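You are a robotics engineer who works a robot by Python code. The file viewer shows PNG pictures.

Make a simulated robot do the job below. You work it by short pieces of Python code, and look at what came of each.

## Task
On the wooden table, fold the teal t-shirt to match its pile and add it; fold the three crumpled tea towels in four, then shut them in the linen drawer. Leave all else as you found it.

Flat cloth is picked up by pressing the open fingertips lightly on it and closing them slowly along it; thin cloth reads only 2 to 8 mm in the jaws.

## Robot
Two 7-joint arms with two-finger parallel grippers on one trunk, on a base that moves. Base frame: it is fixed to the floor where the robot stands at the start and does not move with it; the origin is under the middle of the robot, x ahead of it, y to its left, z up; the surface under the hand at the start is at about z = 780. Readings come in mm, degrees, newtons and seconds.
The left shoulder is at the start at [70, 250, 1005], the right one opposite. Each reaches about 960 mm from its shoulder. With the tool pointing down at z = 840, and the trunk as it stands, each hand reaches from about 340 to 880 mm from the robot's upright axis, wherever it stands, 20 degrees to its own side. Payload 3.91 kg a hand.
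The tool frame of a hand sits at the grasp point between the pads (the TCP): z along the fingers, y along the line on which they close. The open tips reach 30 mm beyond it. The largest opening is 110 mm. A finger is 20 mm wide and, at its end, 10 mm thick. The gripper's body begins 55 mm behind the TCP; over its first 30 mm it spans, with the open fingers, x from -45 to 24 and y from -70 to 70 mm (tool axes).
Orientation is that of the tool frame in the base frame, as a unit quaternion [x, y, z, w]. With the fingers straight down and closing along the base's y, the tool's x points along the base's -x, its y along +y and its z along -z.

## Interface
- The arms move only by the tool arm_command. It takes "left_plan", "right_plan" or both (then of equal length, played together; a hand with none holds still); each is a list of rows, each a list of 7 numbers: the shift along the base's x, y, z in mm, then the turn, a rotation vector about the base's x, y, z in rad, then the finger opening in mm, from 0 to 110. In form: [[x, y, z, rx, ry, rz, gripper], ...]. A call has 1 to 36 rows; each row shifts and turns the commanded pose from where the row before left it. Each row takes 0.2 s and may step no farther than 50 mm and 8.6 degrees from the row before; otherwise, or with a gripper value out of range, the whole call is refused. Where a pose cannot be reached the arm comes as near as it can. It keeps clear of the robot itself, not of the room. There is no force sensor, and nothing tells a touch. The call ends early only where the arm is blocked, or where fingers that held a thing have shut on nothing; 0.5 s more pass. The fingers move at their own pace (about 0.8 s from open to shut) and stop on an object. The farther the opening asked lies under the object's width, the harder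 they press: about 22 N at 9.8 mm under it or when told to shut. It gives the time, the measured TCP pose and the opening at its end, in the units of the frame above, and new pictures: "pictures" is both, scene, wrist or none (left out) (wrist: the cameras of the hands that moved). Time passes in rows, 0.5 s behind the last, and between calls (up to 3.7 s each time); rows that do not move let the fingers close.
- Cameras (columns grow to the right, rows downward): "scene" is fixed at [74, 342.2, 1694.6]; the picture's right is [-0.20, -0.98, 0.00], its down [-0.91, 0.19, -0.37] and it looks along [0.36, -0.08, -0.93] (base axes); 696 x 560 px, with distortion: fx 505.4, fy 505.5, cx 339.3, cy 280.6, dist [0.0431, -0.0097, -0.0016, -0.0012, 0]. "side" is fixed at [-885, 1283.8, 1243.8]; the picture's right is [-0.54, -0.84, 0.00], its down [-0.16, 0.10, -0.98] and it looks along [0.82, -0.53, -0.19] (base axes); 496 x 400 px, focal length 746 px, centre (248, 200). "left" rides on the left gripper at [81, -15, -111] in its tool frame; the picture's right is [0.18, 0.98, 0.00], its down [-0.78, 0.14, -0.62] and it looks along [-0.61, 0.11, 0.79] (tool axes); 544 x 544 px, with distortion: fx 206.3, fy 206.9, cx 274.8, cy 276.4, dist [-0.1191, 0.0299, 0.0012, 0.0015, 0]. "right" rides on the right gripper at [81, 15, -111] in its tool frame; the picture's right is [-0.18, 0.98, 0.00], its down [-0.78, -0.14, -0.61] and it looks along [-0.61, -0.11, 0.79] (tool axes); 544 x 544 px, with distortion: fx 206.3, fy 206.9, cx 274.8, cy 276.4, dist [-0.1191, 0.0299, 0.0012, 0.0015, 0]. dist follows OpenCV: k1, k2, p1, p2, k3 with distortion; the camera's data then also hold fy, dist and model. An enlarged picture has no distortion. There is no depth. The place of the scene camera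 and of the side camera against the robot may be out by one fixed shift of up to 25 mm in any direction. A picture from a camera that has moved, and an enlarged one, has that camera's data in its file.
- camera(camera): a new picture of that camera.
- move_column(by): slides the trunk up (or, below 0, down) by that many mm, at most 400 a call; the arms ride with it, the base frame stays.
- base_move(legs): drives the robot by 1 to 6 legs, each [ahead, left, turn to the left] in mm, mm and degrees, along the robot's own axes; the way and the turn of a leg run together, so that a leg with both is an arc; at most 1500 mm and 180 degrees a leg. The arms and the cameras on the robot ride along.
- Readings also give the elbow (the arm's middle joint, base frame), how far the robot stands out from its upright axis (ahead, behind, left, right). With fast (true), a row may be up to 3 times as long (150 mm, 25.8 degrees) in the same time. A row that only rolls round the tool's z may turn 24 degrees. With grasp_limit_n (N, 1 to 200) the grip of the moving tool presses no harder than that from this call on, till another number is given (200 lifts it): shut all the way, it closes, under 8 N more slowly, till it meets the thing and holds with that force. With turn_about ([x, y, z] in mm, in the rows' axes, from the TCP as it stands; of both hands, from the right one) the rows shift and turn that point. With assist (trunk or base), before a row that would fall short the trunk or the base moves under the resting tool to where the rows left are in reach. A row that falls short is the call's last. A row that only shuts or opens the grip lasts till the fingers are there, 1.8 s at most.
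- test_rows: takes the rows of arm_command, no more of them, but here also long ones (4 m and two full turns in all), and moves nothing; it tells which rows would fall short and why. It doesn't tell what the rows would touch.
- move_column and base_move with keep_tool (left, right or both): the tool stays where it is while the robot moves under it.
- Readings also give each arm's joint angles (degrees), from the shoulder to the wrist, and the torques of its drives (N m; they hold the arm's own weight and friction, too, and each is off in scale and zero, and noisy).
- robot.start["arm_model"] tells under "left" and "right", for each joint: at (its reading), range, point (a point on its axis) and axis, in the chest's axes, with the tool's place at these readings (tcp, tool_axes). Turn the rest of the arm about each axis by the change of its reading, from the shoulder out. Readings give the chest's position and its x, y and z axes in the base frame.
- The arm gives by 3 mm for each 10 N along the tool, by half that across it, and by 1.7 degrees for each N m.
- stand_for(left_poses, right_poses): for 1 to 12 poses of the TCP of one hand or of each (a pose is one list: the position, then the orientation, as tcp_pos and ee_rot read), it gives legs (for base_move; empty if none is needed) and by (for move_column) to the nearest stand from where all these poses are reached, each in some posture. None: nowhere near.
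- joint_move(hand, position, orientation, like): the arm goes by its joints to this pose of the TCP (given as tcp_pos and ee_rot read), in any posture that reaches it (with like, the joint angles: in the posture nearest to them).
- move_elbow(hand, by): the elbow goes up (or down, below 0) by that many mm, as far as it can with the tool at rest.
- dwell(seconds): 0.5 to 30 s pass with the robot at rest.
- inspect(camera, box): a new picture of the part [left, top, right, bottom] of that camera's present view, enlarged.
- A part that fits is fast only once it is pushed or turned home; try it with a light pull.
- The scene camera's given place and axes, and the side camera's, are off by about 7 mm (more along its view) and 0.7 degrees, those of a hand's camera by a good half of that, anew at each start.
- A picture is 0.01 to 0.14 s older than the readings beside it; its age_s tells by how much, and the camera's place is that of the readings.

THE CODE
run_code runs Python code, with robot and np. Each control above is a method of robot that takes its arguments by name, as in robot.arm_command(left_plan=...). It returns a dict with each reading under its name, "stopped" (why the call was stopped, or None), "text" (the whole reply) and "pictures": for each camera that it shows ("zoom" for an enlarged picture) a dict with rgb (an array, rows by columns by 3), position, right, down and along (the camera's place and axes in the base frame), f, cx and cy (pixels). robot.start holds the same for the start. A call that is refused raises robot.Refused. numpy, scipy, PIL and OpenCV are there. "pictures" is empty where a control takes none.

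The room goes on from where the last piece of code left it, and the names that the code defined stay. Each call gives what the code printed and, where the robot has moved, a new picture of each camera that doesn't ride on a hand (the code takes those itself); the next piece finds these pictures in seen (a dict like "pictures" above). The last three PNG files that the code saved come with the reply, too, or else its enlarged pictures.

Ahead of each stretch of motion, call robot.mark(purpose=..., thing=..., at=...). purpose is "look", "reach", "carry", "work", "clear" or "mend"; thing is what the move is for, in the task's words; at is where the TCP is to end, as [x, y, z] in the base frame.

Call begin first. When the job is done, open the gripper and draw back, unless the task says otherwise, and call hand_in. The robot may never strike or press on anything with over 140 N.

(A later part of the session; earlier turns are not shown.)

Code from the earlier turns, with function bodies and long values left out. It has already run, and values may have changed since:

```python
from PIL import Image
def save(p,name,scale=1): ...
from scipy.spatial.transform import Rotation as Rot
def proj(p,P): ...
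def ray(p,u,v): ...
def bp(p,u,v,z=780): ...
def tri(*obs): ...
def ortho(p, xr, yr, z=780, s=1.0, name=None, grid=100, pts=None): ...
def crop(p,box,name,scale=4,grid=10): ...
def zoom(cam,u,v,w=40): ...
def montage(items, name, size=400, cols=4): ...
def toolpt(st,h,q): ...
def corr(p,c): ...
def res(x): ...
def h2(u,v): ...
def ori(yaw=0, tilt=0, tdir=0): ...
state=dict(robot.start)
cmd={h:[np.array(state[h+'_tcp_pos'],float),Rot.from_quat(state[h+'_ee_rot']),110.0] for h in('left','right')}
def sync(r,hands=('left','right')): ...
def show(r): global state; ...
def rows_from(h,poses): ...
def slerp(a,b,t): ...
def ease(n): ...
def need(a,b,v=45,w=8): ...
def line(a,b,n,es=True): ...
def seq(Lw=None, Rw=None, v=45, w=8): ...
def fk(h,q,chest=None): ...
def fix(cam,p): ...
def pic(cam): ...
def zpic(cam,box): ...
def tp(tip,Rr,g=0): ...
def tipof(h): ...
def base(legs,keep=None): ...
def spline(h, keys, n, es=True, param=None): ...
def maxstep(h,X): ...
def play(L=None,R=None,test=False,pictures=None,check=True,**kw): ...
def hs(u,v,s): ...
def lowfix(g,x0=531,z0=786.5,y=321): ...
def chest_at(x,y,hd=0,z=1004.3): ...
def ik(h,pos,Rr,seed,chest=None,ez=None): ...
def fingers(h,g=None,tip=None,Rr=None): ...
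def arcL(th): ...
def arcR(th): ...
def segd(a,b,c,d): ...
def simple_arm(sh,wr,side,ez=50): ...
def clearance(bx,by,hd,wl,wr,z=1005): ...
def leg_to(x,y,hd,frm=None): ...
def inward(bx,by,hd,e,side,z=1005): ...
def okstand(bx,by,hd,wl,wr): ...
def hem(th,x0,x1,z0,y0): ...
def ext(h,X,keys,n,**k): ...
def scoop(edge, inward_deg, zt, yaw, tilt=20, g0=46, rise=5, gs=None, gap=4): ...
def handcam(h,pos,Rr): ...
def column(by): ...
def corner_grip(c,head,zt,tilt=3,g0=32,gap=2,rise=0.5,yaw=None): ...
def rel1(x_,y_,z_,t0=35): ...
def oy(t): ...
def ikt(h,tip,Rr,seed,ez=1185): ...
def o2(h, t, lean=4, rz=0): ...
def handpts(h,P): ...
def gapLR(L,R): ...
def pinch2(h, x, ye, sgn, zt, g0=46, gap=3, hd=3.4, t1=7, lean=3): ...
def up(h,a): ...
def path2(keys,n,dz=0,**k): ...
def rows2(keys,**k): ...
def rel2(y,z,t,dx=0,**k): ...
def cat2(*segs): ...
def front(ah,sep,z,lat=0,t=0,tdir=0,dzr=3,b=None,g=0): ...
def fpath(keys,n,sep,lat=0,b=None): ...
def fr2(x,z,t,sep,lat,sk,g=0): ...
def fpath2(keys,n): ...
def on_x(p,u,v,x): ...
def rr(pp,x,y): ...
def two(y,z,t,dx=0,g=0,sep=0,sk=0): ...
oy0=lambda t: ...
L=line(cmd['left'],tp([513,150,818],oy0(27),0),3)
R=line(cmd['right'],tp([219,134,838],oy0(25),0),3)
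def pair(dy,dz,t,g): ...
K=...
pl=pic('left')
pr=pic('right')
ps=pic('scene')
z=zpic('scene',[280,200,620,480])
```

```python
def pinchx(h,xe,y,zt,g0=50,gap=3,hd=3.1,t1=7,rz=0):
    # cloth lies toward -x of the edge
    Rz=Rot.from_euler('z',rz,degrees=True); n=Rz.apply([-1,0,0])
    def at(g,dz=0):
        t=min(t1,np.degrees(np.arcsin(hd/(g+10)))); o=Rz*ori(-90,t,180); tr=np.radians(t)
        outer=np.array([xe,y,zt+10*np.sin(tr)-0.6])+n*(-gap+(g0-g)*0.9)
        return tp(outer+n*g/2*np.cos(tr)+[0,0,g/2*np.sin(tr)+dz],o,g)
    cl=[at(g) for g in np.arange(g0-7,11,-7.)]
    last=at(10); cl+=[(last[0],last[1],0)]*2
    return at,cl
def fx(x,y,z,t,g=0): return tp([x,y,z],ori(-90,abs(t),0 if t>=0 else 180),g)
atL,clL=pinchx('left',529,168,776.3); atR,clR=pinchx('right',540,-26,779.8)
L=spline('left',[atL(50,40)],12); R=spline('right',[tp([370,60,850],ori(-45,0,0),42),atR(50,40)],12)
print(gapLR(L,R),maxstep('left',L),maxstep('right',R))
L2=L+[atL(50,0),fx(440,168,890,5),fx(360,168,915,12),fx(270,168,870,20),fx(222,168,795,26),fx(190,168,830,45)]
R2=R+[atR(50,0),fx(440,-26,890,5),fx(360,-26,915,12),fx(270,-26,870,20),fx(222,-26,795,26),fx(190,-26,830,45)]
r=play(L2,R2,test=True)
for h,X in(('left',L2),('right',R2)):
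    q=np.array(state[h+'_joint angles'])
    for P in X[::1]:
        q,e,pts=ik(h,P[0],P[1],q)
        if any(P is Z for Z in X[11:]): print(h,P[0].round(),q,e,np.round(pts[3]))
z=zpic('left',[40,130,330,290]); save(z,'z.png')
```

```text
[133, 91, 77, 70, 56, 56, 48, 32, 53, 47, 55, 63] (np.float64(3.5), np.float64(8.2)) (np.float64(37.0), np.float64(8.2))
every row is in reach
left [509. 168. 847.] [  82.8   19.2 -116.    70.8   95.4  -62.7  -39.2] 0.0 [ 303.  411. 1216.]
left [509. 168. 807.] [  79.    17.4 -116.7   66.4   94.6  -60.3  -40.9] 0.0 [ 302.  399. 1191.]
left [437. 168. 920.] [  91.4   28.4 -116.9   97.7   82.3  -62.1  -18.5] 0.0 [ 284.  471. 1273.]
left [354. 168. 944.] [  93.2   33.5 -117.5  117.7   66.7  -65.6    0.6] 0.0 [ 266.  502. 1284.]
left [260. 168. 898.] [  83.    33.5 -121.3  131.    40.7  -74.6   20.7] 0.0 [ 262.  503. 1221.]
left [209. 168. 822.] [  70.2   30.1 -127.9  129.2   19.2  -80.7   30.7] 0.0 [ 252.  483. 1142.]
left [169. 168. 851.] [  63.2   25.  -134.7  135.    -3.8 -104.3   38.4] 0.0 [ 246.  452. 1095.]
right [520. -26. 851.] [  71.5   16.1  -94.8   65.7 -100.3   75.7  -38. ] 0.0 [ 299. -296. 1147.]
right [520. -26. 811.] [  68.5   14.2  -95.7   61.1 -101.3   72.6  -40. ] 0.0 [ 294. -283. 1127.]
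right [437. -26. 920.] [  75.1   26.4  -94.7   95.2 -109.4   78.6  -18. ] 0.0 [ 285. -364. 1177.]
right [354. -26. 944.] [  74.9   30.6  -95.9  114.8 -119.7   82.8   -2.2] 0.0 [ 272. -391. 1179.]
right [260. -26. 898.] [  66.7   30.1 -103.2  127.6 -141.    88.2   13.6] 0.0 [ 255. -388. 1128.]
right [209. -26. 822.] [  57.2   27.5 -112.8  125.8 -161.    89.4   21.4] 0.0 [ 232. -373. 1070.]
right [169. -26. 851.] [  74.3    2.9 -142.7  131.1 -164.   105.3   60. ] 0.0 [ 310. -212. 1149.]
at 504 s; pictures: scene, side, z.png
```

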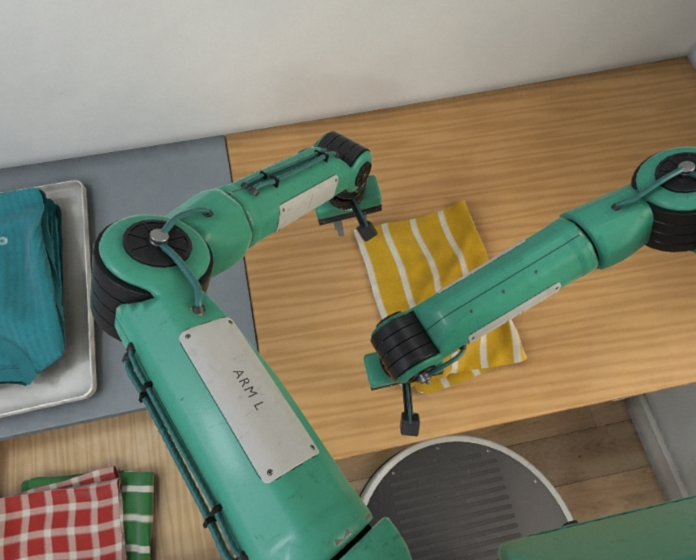

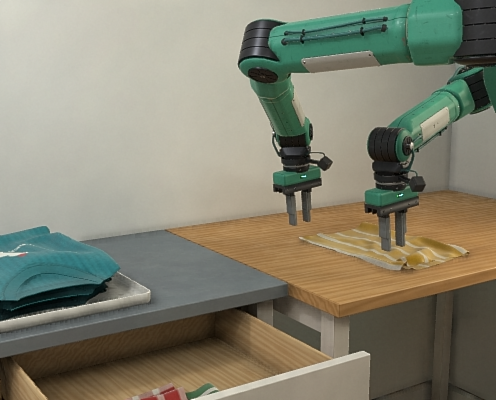

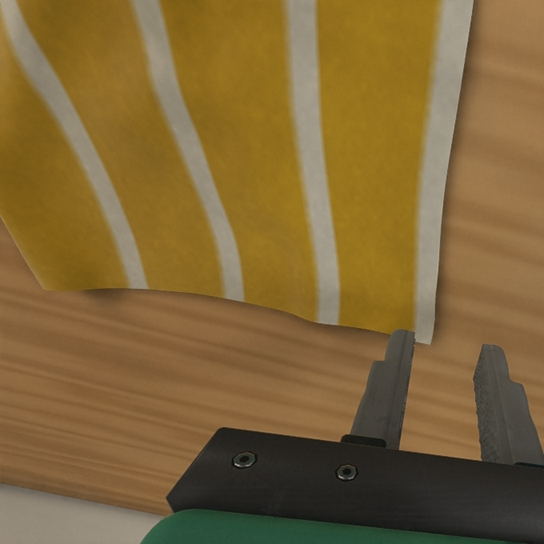

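```python
L=spline('left',[atL(50,34)],12); R=spline('right',[tp([365,40,845],ori(-45,0,0),42),atR(50,34)],12)
print(gapLR(L,R),maxstep('left',L),maxstep('right',R))
assert min(gapLR(L,R))>40
robot.mark(purpose='reach',thing='yellow tea towel',at=[float(v) for v in atL(50)[0]])
play(L,R)
pl=pic('left'); pr=pic('right'); ps=pic('scene')
zl=zpic('left',[150,110,400,360]); zr=zpic('right',[150,110,400,360])
Image.fromarray(np.hstack([zl['rgb'],zr['rgb']])).save('z.png')
a=ortho(zl,(440,580),(100,240),z=783,s=4,name='a.png',grid=20); b=ortho(zr,(440,580),(-90,50),z=783,s=4,name='b.png',grid=20)
Image.fromarray(np.hstack([np.array(Image.open('a.png')),np.array(Image.open('b.png'))])).save('ab.png')
zs=zpic('scene',[300,180,580,460]); ortho(zs,(140,620),(-150,300),z=783,s=2.2,name='o.png',grid=50)
Image.open('z.png').save('z.png'); Image.open('ab.png').save('ab.png')
```

```text
[133, 95, 90, 78, 75, 73, 58, 48, 57, 50, 58, 63] (np.float64(3.6), np.float64(8.2)) (np.float64(40.5), np.float64(8.2))
t 506.8 stopped None base [-145.9, 42.9, 0.4] chest z 1272.1
  left [508.5, 168.4, 842.5] err [-0.1  0.4  1. ] 0.5 w 50.4 elb [301.1, 411.9, 1217.1] q [83.0, 19.4, -116.4, 71.7, 94.6, -62.3, -38.5] tq [29.43, -0.4, 9.76, -0.42]
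  right [519.1, -26.2, 846.6] err [-0.5 -0.2  1.6] 0.3 w 49.2 elb [295.9, -298.0, 1147.9] q [71.6, 16.4, -95.2, 66.5, -100.4, 75.5, -37.4] tq [27.67, -0.36, 9.75, 1.32]
at 507 s; pictures: scene, side, o.png, z.png, ab.png
```

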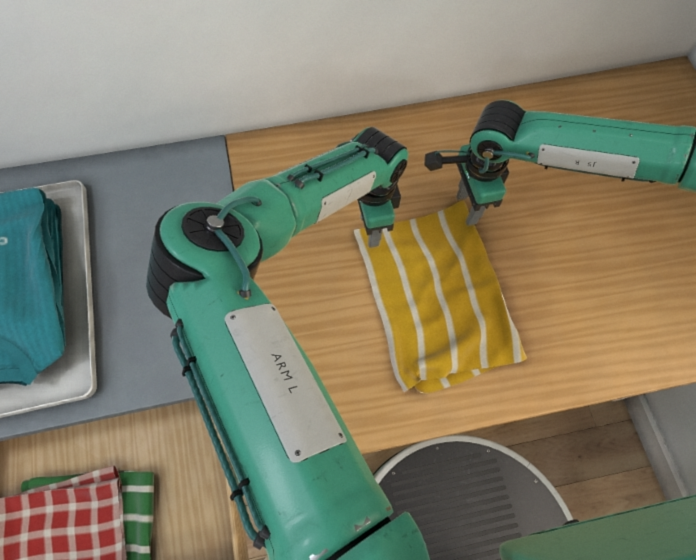

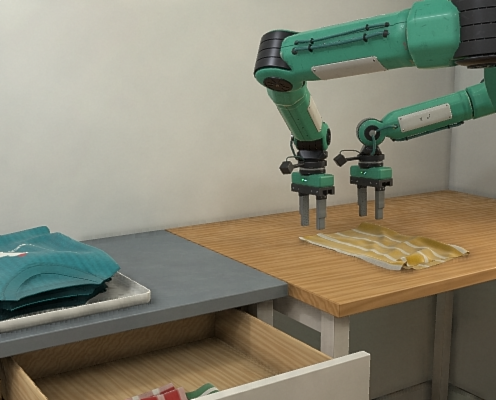

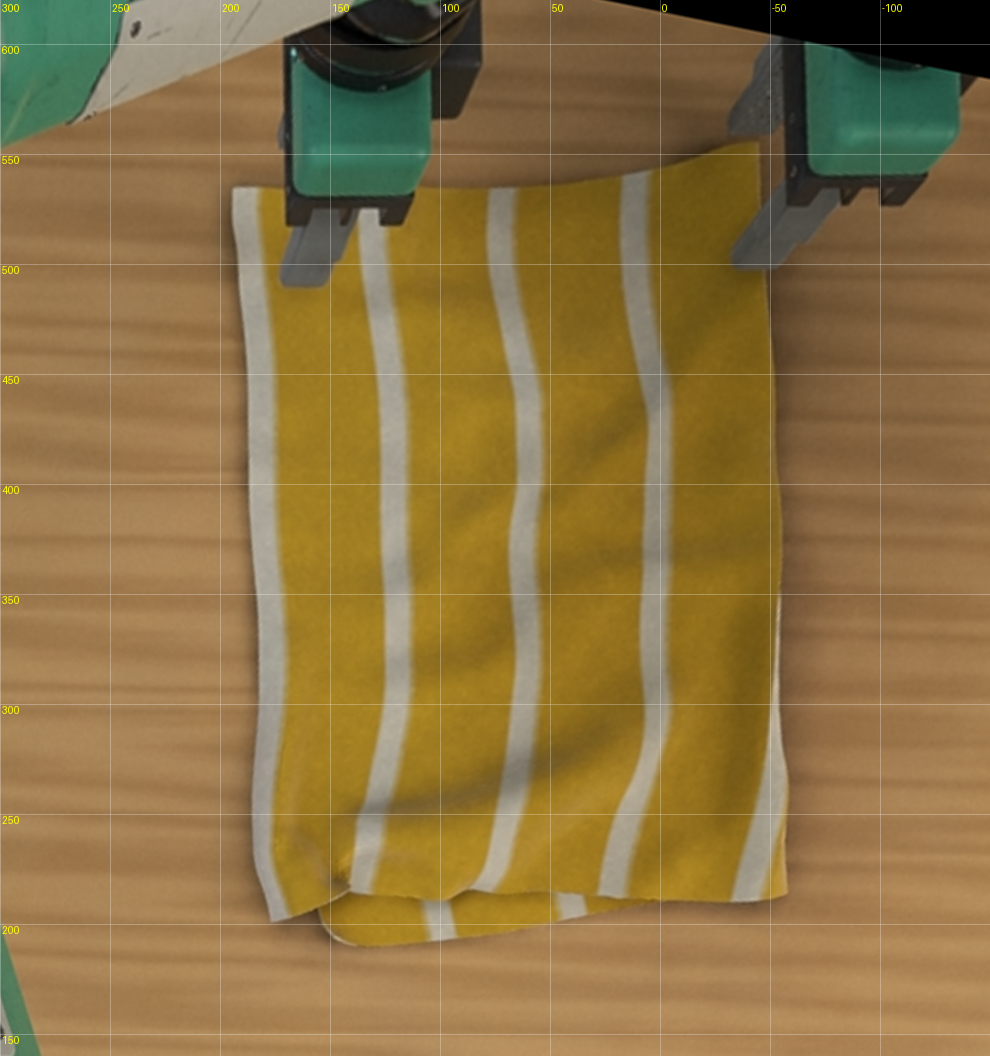

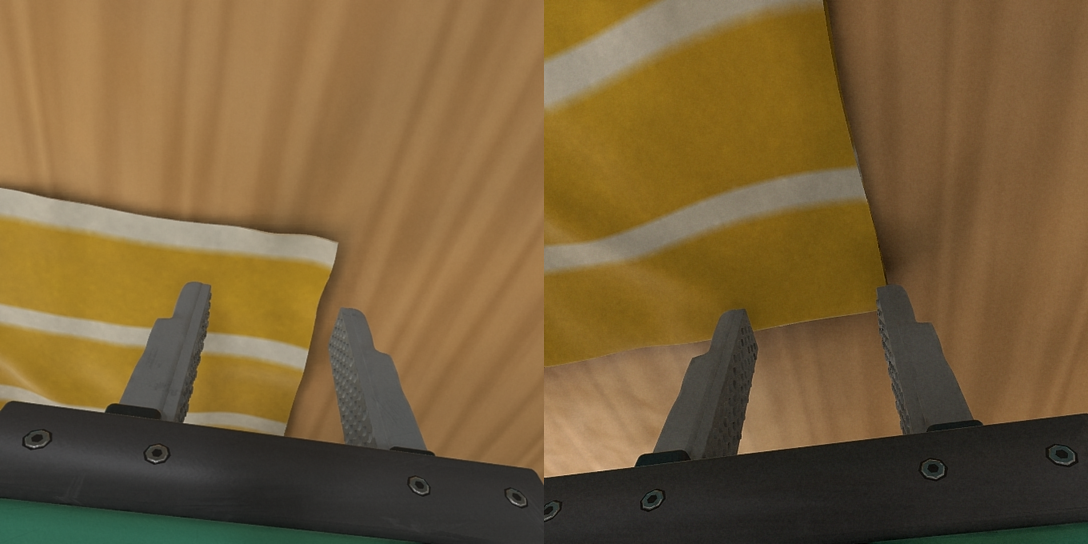

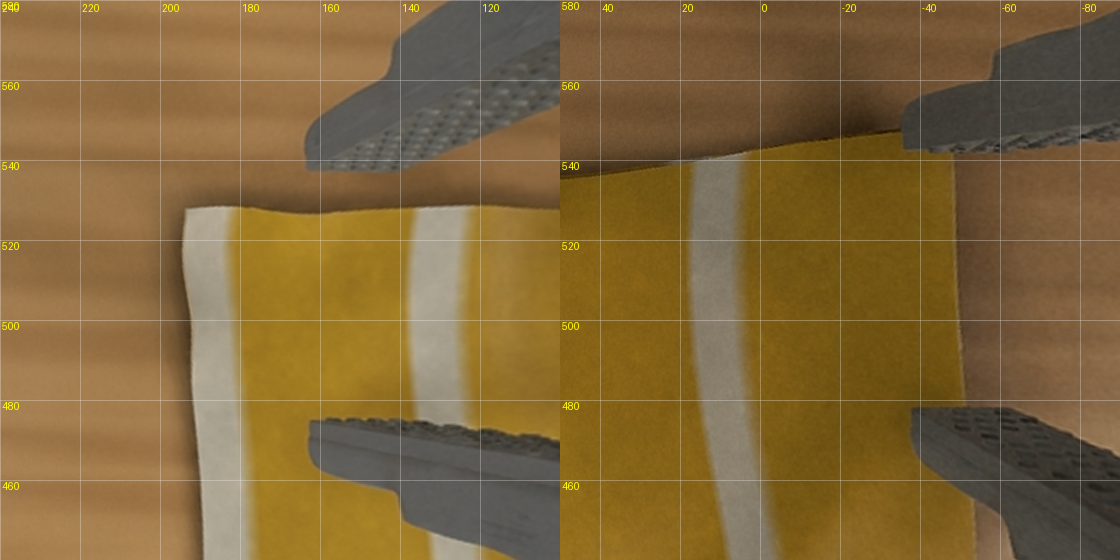

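```python
atL,clL=pinchx('left',528,165,776.3); atR,clR=pinchx('right',547,-25,779.8,g0=52,hd=3.3)
L=spline('left',[atL(50,12),atL(50,0)],5); R=spline('right',[atR(52,12),atR(52,0)],5)
print(len(clL),len(clR))
robot.mark(purpose='reach',thing='yellow tea towel',at=[float(v) for v in clL[-1][0]])
play(L+[L[-1]]+clL,R+[R[-1]]+clR)
zl=zpic('left',[170,130,370,330]); zr=zpic('right',[170,130,370,330])
Image.fromarray(np.hstack([zl['rgb'],zr['rgb']])).save('z.png')
zs=zpic('scene',[300,180,580,460]); ortho(zs,(140,620),(-150,300),z=783,s=2.2,name='o.png',grid=50)
```

```text
7 7
t 510.2 stopped None base [-146.0, 42.9, 0.4] chest z 1271.8
  left [493.5, 165.6, 810.0] err [-0.2  0.6  2.7] 0.5 w 9.1 elb [300.1, 401.0, 1192.9] q [79.5, 17.7, -116.5, 67.9, 97.0, -63.2, -41.2] tq [27.41, 0.1, 7.79, -0.53]
  right [510.3, -23.6, 813.5] err [-0.6  1.4  2.7] 0.2 w 4.3 elb [293.0, -280.1, 1127.8] q [68.8, 13.9, -95.2, 60.8, -98.3, 75.9, -40.9] tq [25.32, 0.75, 5.31, 0.58]
at 510 s; pictures: scene, side, z.png, o.png
```

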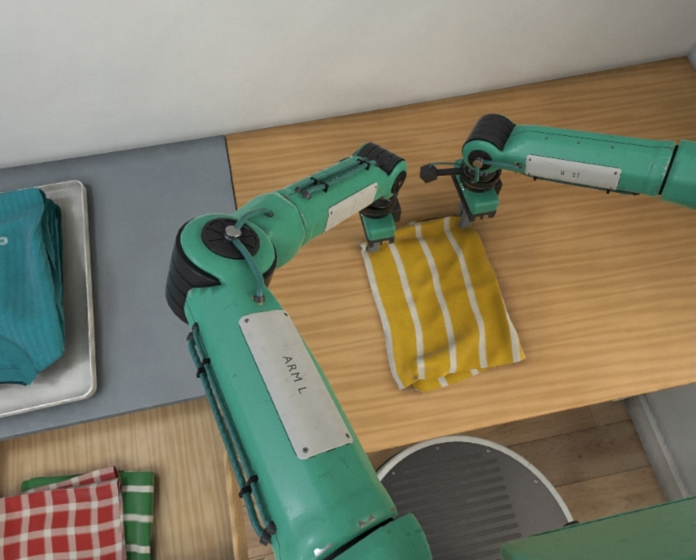

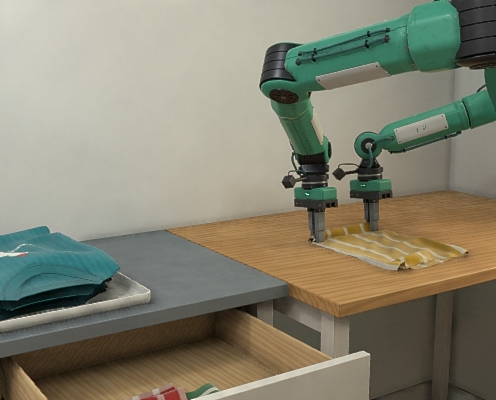

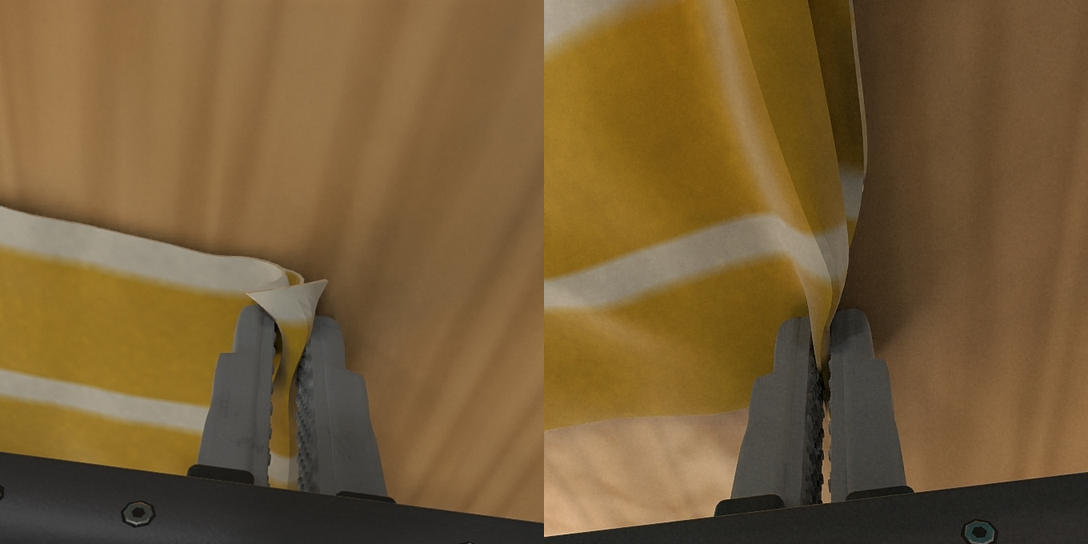

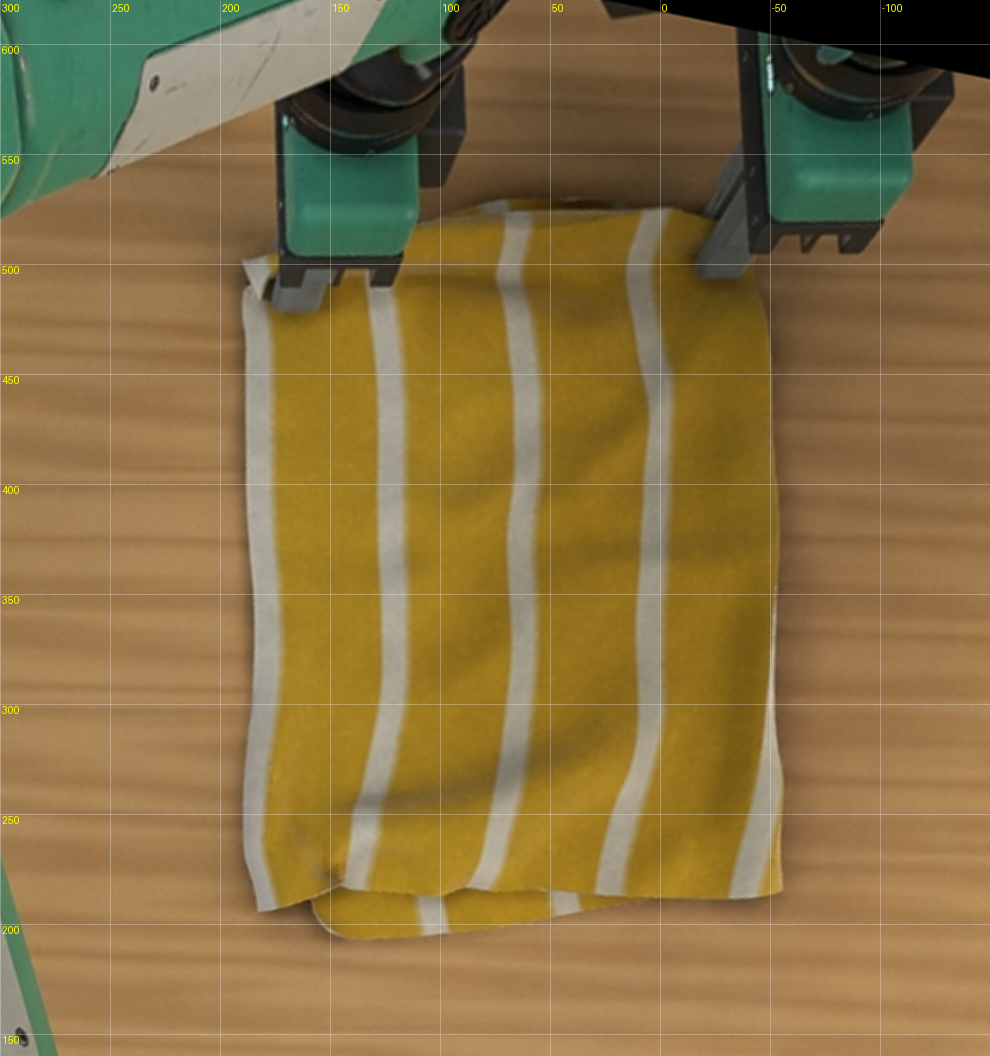

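```python
for h in cmd: print(cmd[h][0]+cmd[h][1].apply([0,0,30]))
L=spline('left',[fx(486,165,803,-5),fx(472,164,838,0)],5); R=spline('right',[fx(503,-25,806,-5),fx(488,-26,842,0)],5)
robot.mark(purpose='work',thing='yellow tea towel',at=[float(v) for v in fx(222,158,795,26)[0]])
play(L,R)
zl=zpic('left',[150,110,400,360]); zr=zpic('right',[150,110,400,360])
Image.fromarray(np.hstack([zl['rgb'],zr['rgb']])).save('z.png')
zs=zpic('scene',[300,180,580,460]); ortho(zs,(140,620),(-150,300),z=783,s=2.2,name='o.png',grid=50)
save(zpic('side',[285,180,480,290]),'d.png',2)
```

```text
[490.037 165.    777.528]
[507.237 -25.    781.028]
t 511.7 stopped None base [-145.9, 42.9, 0.4] chest z 1271.7
  left [472.5, 164.5, 869.4] err [0.5 0.5 1.4] 0.3 w 8.6 elb [295.0, 438.0, 1243.9] q [87.2, 23.2, -118.2, 84.5, 89.4, -60.4, -28.2] tq [27.6, -0.37, 10.33, -0.6]
  right [488.5, -25.5, 872.8] err [0.5 0.5 0.8] 0.2 w 4.3 elb [292.1, -327.8, 1161.0] q [73.4, 20.9, -95.7, 78.7, -103.6, 75.9, -29.3] tq [26.73, 0.7, 9.98, 2.55]
at 512 s; pictures: scene, side, z.png, o.png, d.png
```

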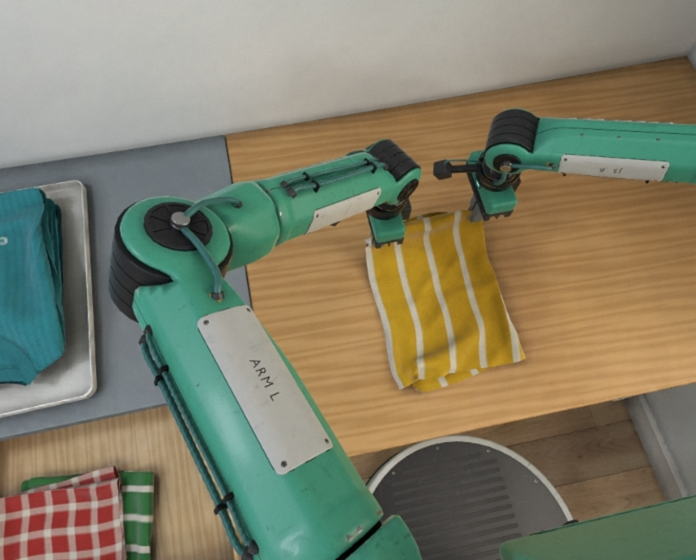

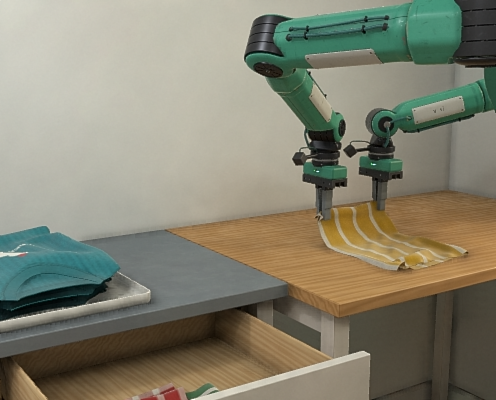

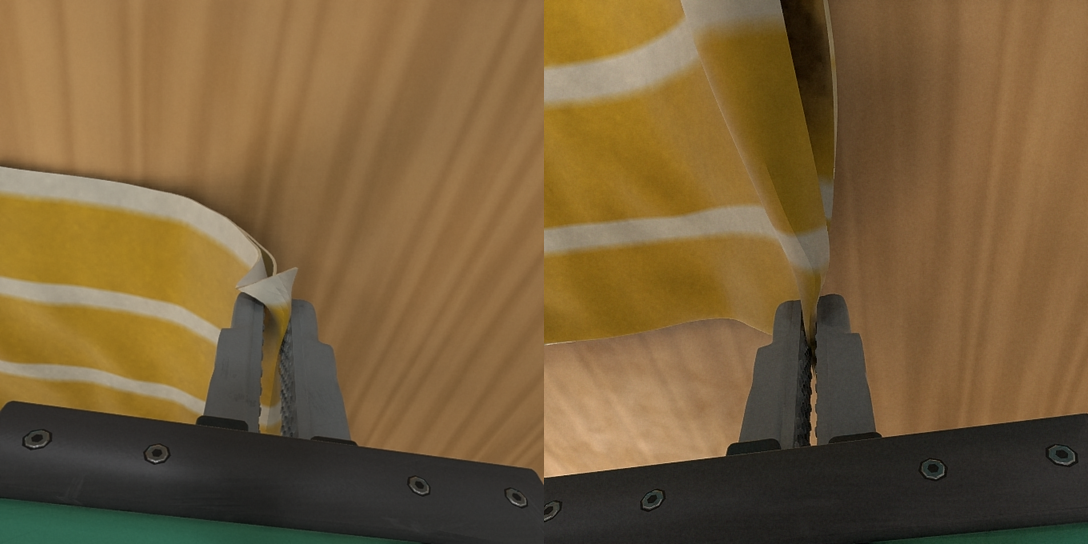

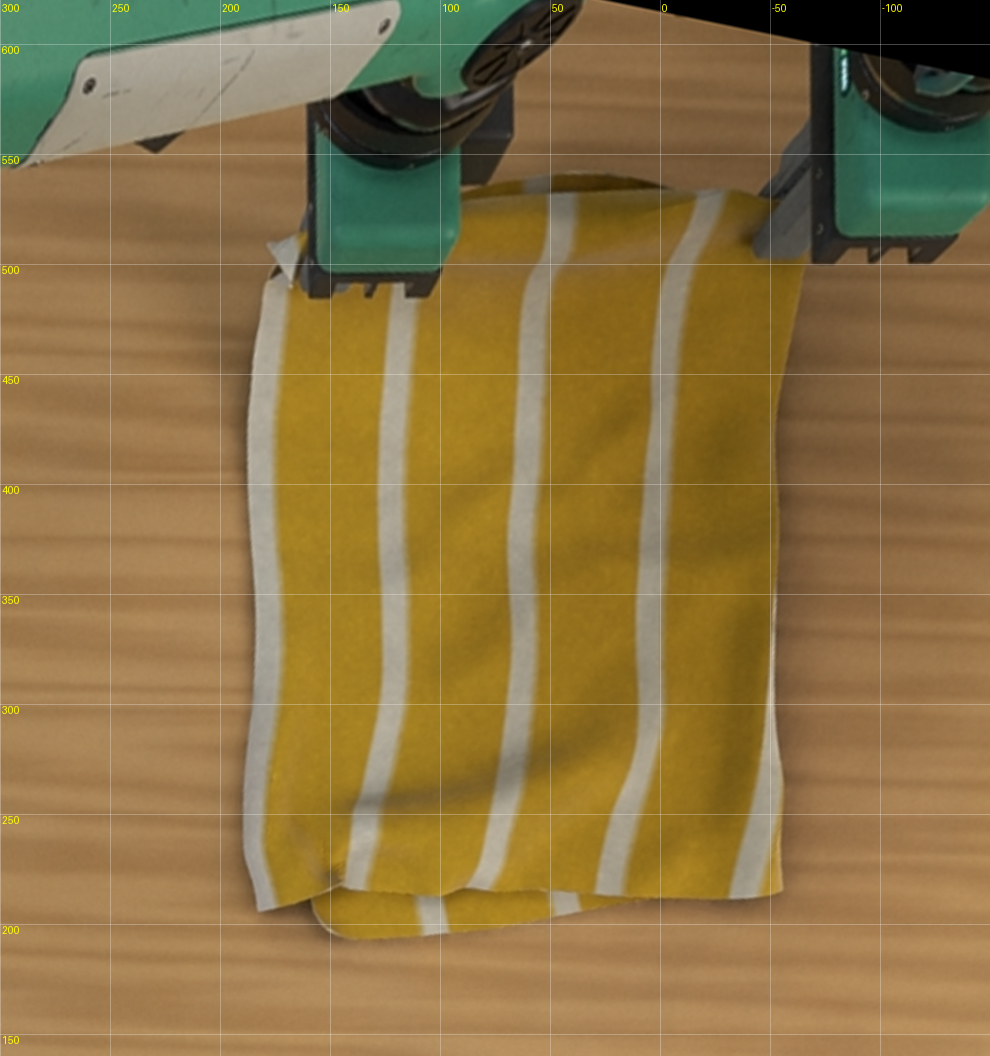

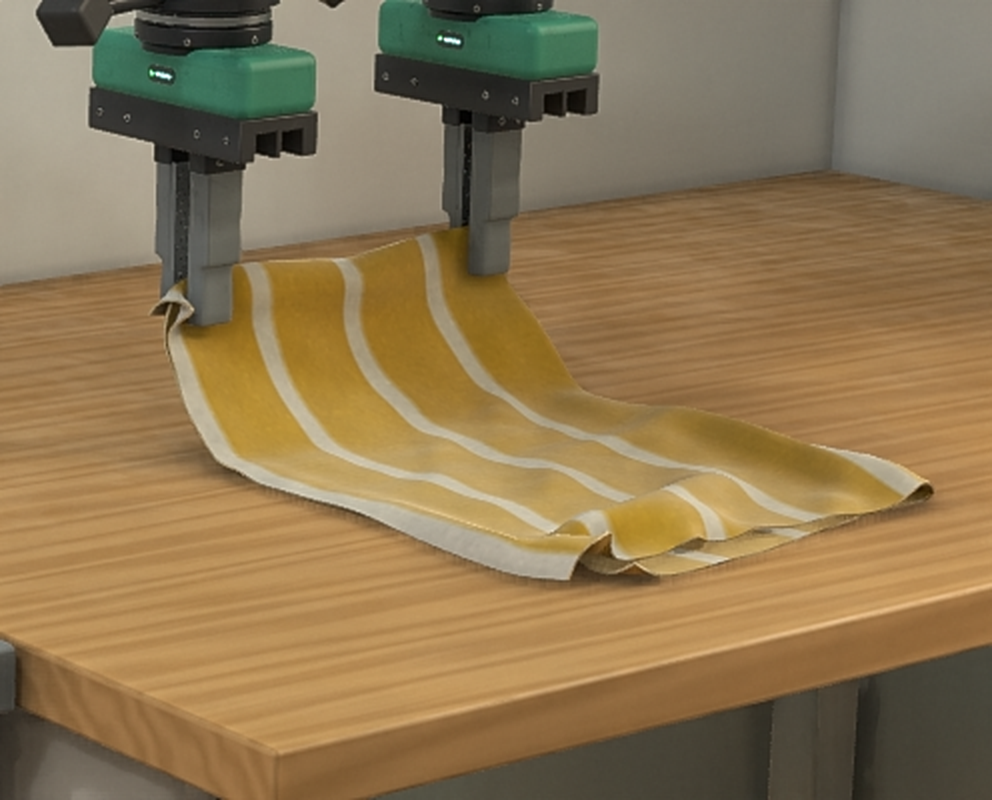

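```python
save(zpic('side',[365,225,450,285]),'d.png',2)
save(zpic('scene',[380,320,480,400]),'e.png',1.5)
```

```text
at 512 s; pictures: d.png, e.png
```

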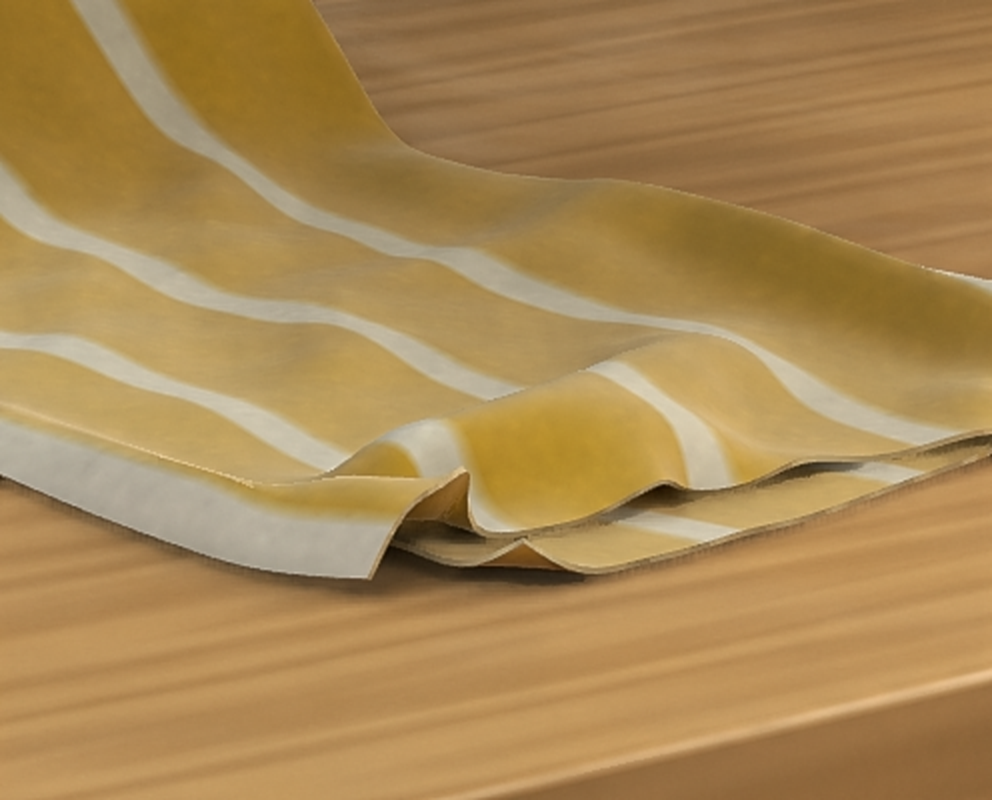

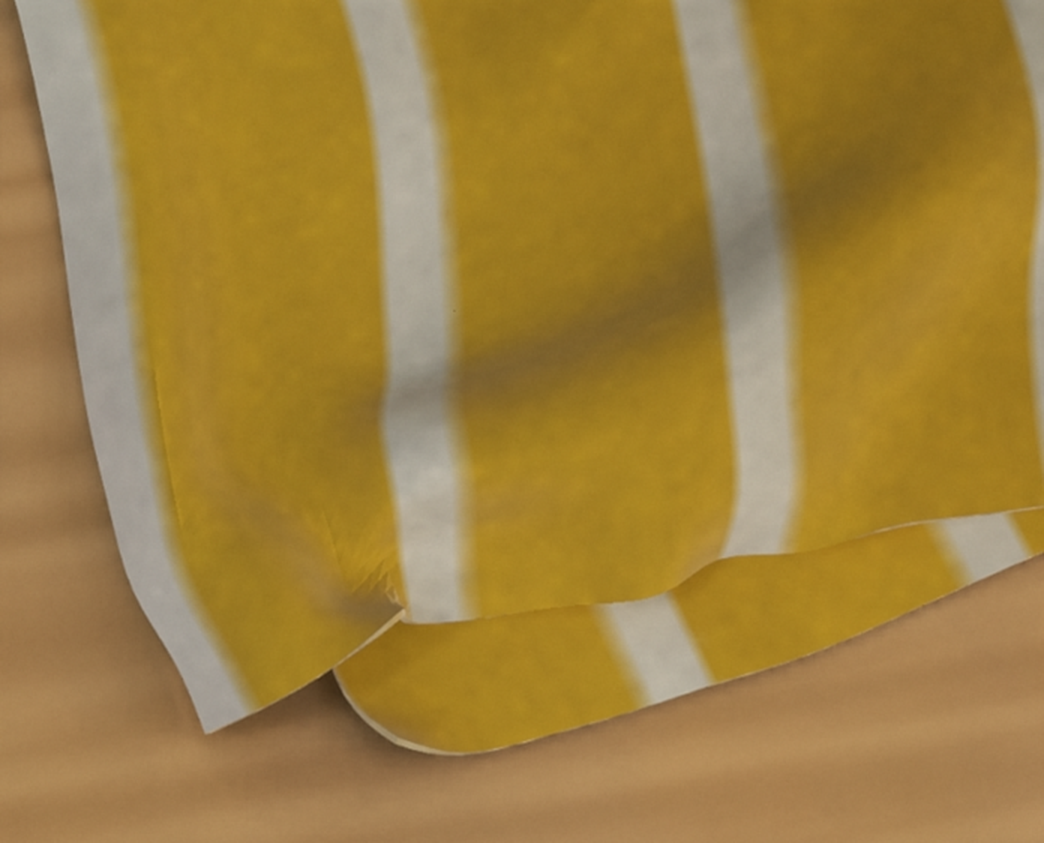

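```python
KL=[fx(432,164,884,6),fx(367,163,904,13),fx(302,162,882,20),fx(258,161,842,25),fx(240,161,815,27)]
KR=[fx(445,-27,888,6),fx(378,-28,908,13),fx(312,-29,886,20),fx(268,-30,846,25),fx(250,-30,819,27)]
P=np.array([cmd['left'][0]]+[q[0] for q in KL]); par=np.r_[0,np.cumsum(np.linalg.norm(np.diff(P,axis=0),axis=1))]
L=spline('left',KL,16,param=par); R=spline('right',KR,16,param=par)
print(gapLR(L,R),maxstep('left',L),maxstep('right',R))
play(L,R)
zl=zpic('left',[120,60,420,360]); zr=zpic('right',[120,60,420,360])
Image.fromarray(np.hstack([zl['rgb'],zr['rgb']])).save('z.png')
zs=zpic('scene',[340,220,580,440]); ortho(zs,(140,460),(-130,260),z=786,s=2.6,name='o.png',grid=50)
save(zpic('side',[320,190,490,290]),'d.png',2)
```

```text
[62, 62, 61, 61, 61, 60, 60, 60, 59, 59, 59, 59, 59, 59, 58, 58] (np.float64(21.3), np.float64(2.0)) (np.float64(21.9), np.float64(2.0))
t 516.3 stopped None base [-145.9, 42.9, 0.4] chest z 1272.2
  left [226.8, 161.4, 842.1] err [0.4 0.4 0.4] 0.3 w 3.4 elb [263.8, 473.1, 1166.1] q [74.8, 28.4, -128.1, 130.1, 22.6, -80.9, 31.6] tq [18.85, 1.32, 7.08, 3.74]
  right [235.8, -29.9, 847.6] err [-0.6  0.1  1.9] 0.3 w 4.1 elb [249.1, -375.1, 1104.1] q [63.4, 27.9, -113.2, 127.1, -156.5, 88.6, 21.8] tq [17.52, 2.07, 6.5, 4.09]
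at 516 s; pictures: scene, side, z.png, o.png, d.png
```

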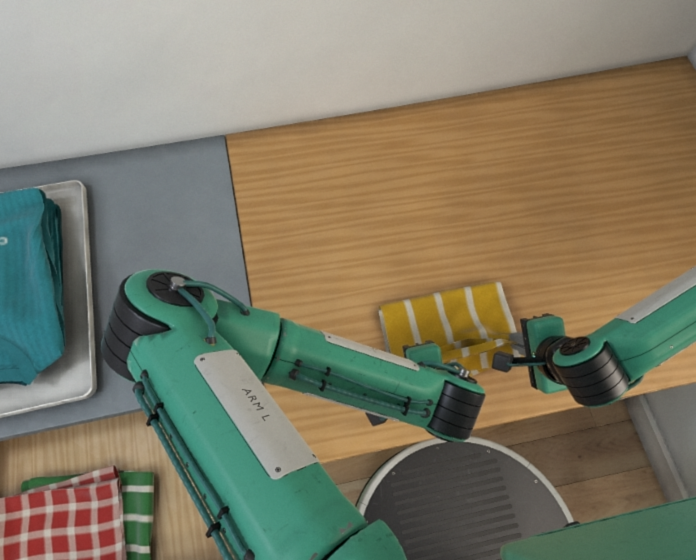

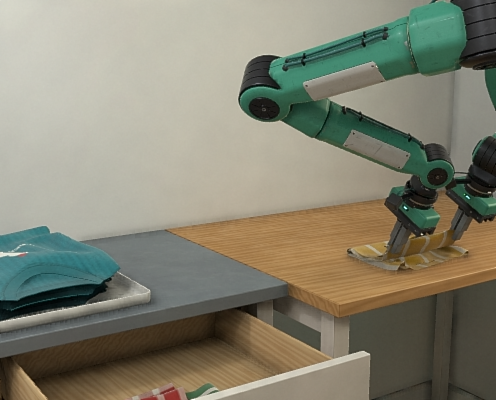

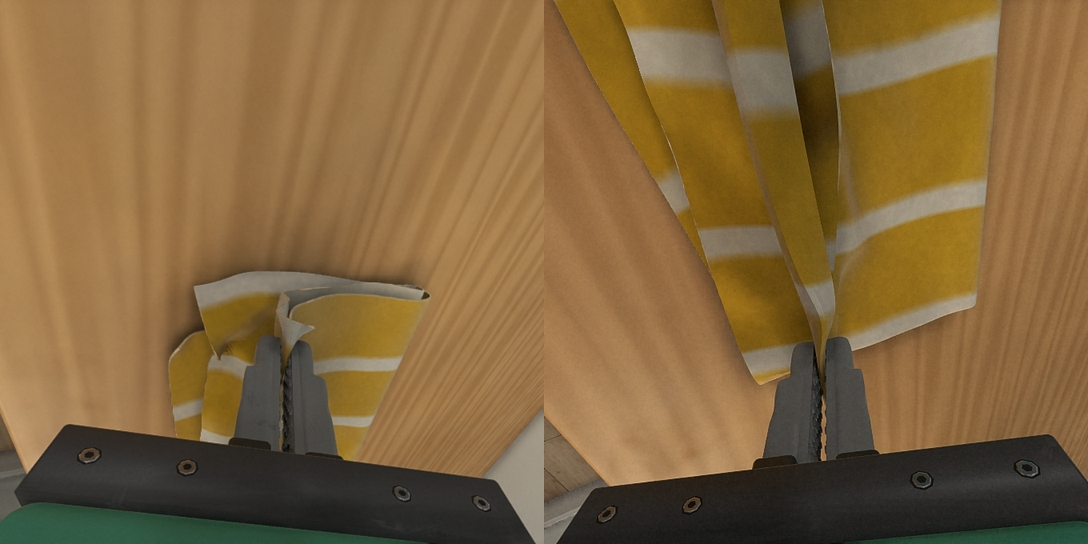

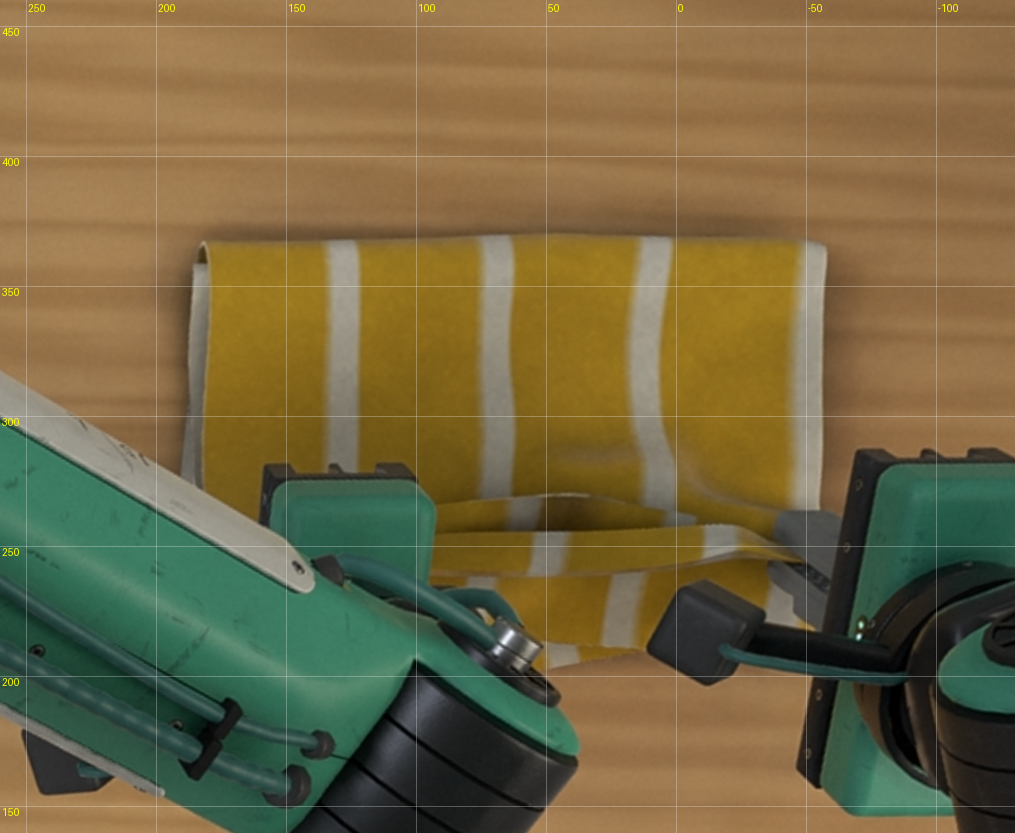

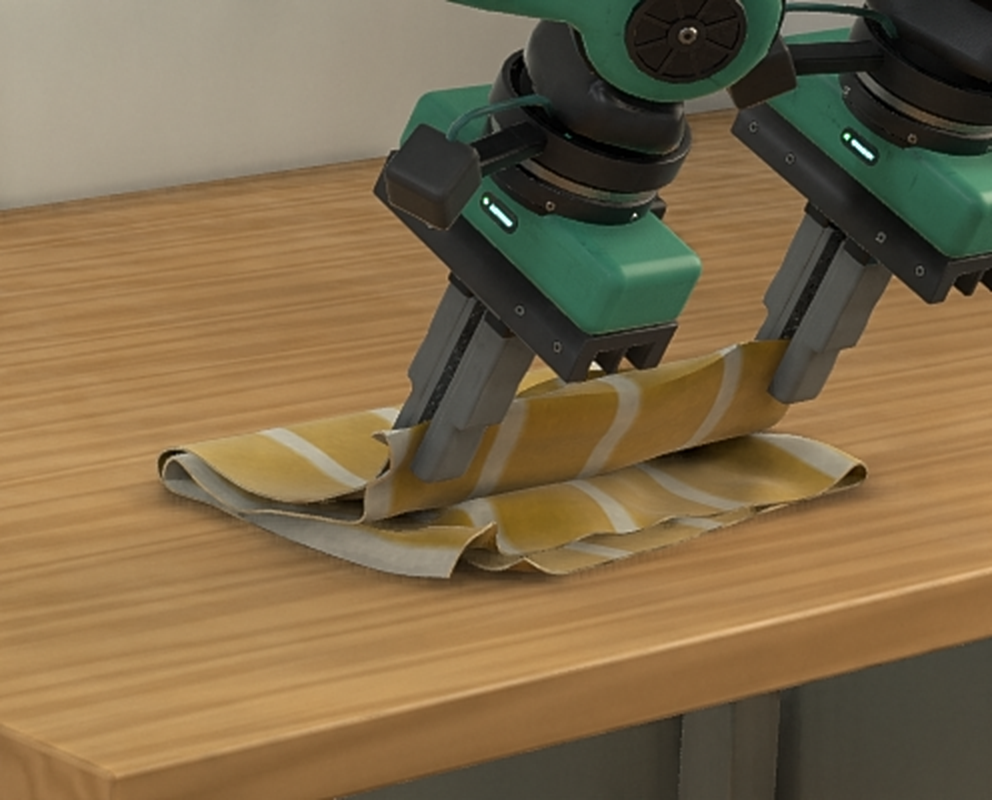

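```python
REL=[(0,2,1,14),(4,5,4,26),(19,6,10,28),(33,11,14,28),(38,36,16,30)]
def relx(x,y,z,t,sgn=-1): return [fx(x+sgn*a,y,z+b,t+c,g) for a,b,c,g in REL]
L=spline('left',[fx(231,162,806,27),fx(224,162,797,27)],4); R=spline('right',[fx(240,-30,810,27),fx(232,-30,802,27)],4)
rl=relx(224,162,797,27); rr=relx(232,-30,802,27)
def dbl(X,start):
    out=[];p=start
    for i,q in enumerate(X):
        out+=line(p,q,1 if i==0 else 2,es=False); p=q
    return out
L+=dbl(rl,L[-1]); R+=dbl(rr,R[-1])
print(gapLR(L,R),maxstep('left',L),maxstep('right',R))
r=play(L,R,test=True)
if 'every row is in reach' in r['text']:
    robot.mark(purpose='work',thing='yellow tea towel',at=[float(v) for v in L[3][0]])
    play(L,R)
    zl=zpic('left',[120,60,420,360]); zr=zpic('right',[120,60,420,360])
    Image.fromarray(np.hstack([zl['rgb'],zr['rgb']])).save('z.png')
    zs=zpic('scene',[340,220,580,440]); ortho(zs,(140,460),(-130,260),z=786,s=2.6,name='o.png',grid=50)
    save(zpic('side',[320,190,490,290]),'d.png',2)
```

```text
[59, 59, 59, 59, 59, 59, 59, 59, 59, 58, 58, 58, 58] (np.float64(12.5), np.float64(3.0)) (np.float64(12.5), np.float64(3.0))
every row is in reach
t 519.9 stopped None base [-145.9, 42.9, 0.4] chest z 1272.5
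  left [166.0, 162.9, 855.5] err [0.5 0.9 0.6] 0.2 w 28.6 elb [210.0, 480.1, 1066.0] q [56.2, 29.7, -125.8, 136.0, -6.0, -104.1, 28.8] tq [14.63, 1.45, 5.81, 6.13]
  right [173.5, -29.2, 861.3] err [-0.   0.8  1.4] 0.5 w 29.3 elb [310.0, -229.9, 1158.1] q [75.4, 5.6, -140.4, 133.1, -162.9, 104.1, 57.2] tq [16.28, -0.8, 5.24, 5.28]
at 520 s; pictures: scene, side, z.png, o.png, d.png
```

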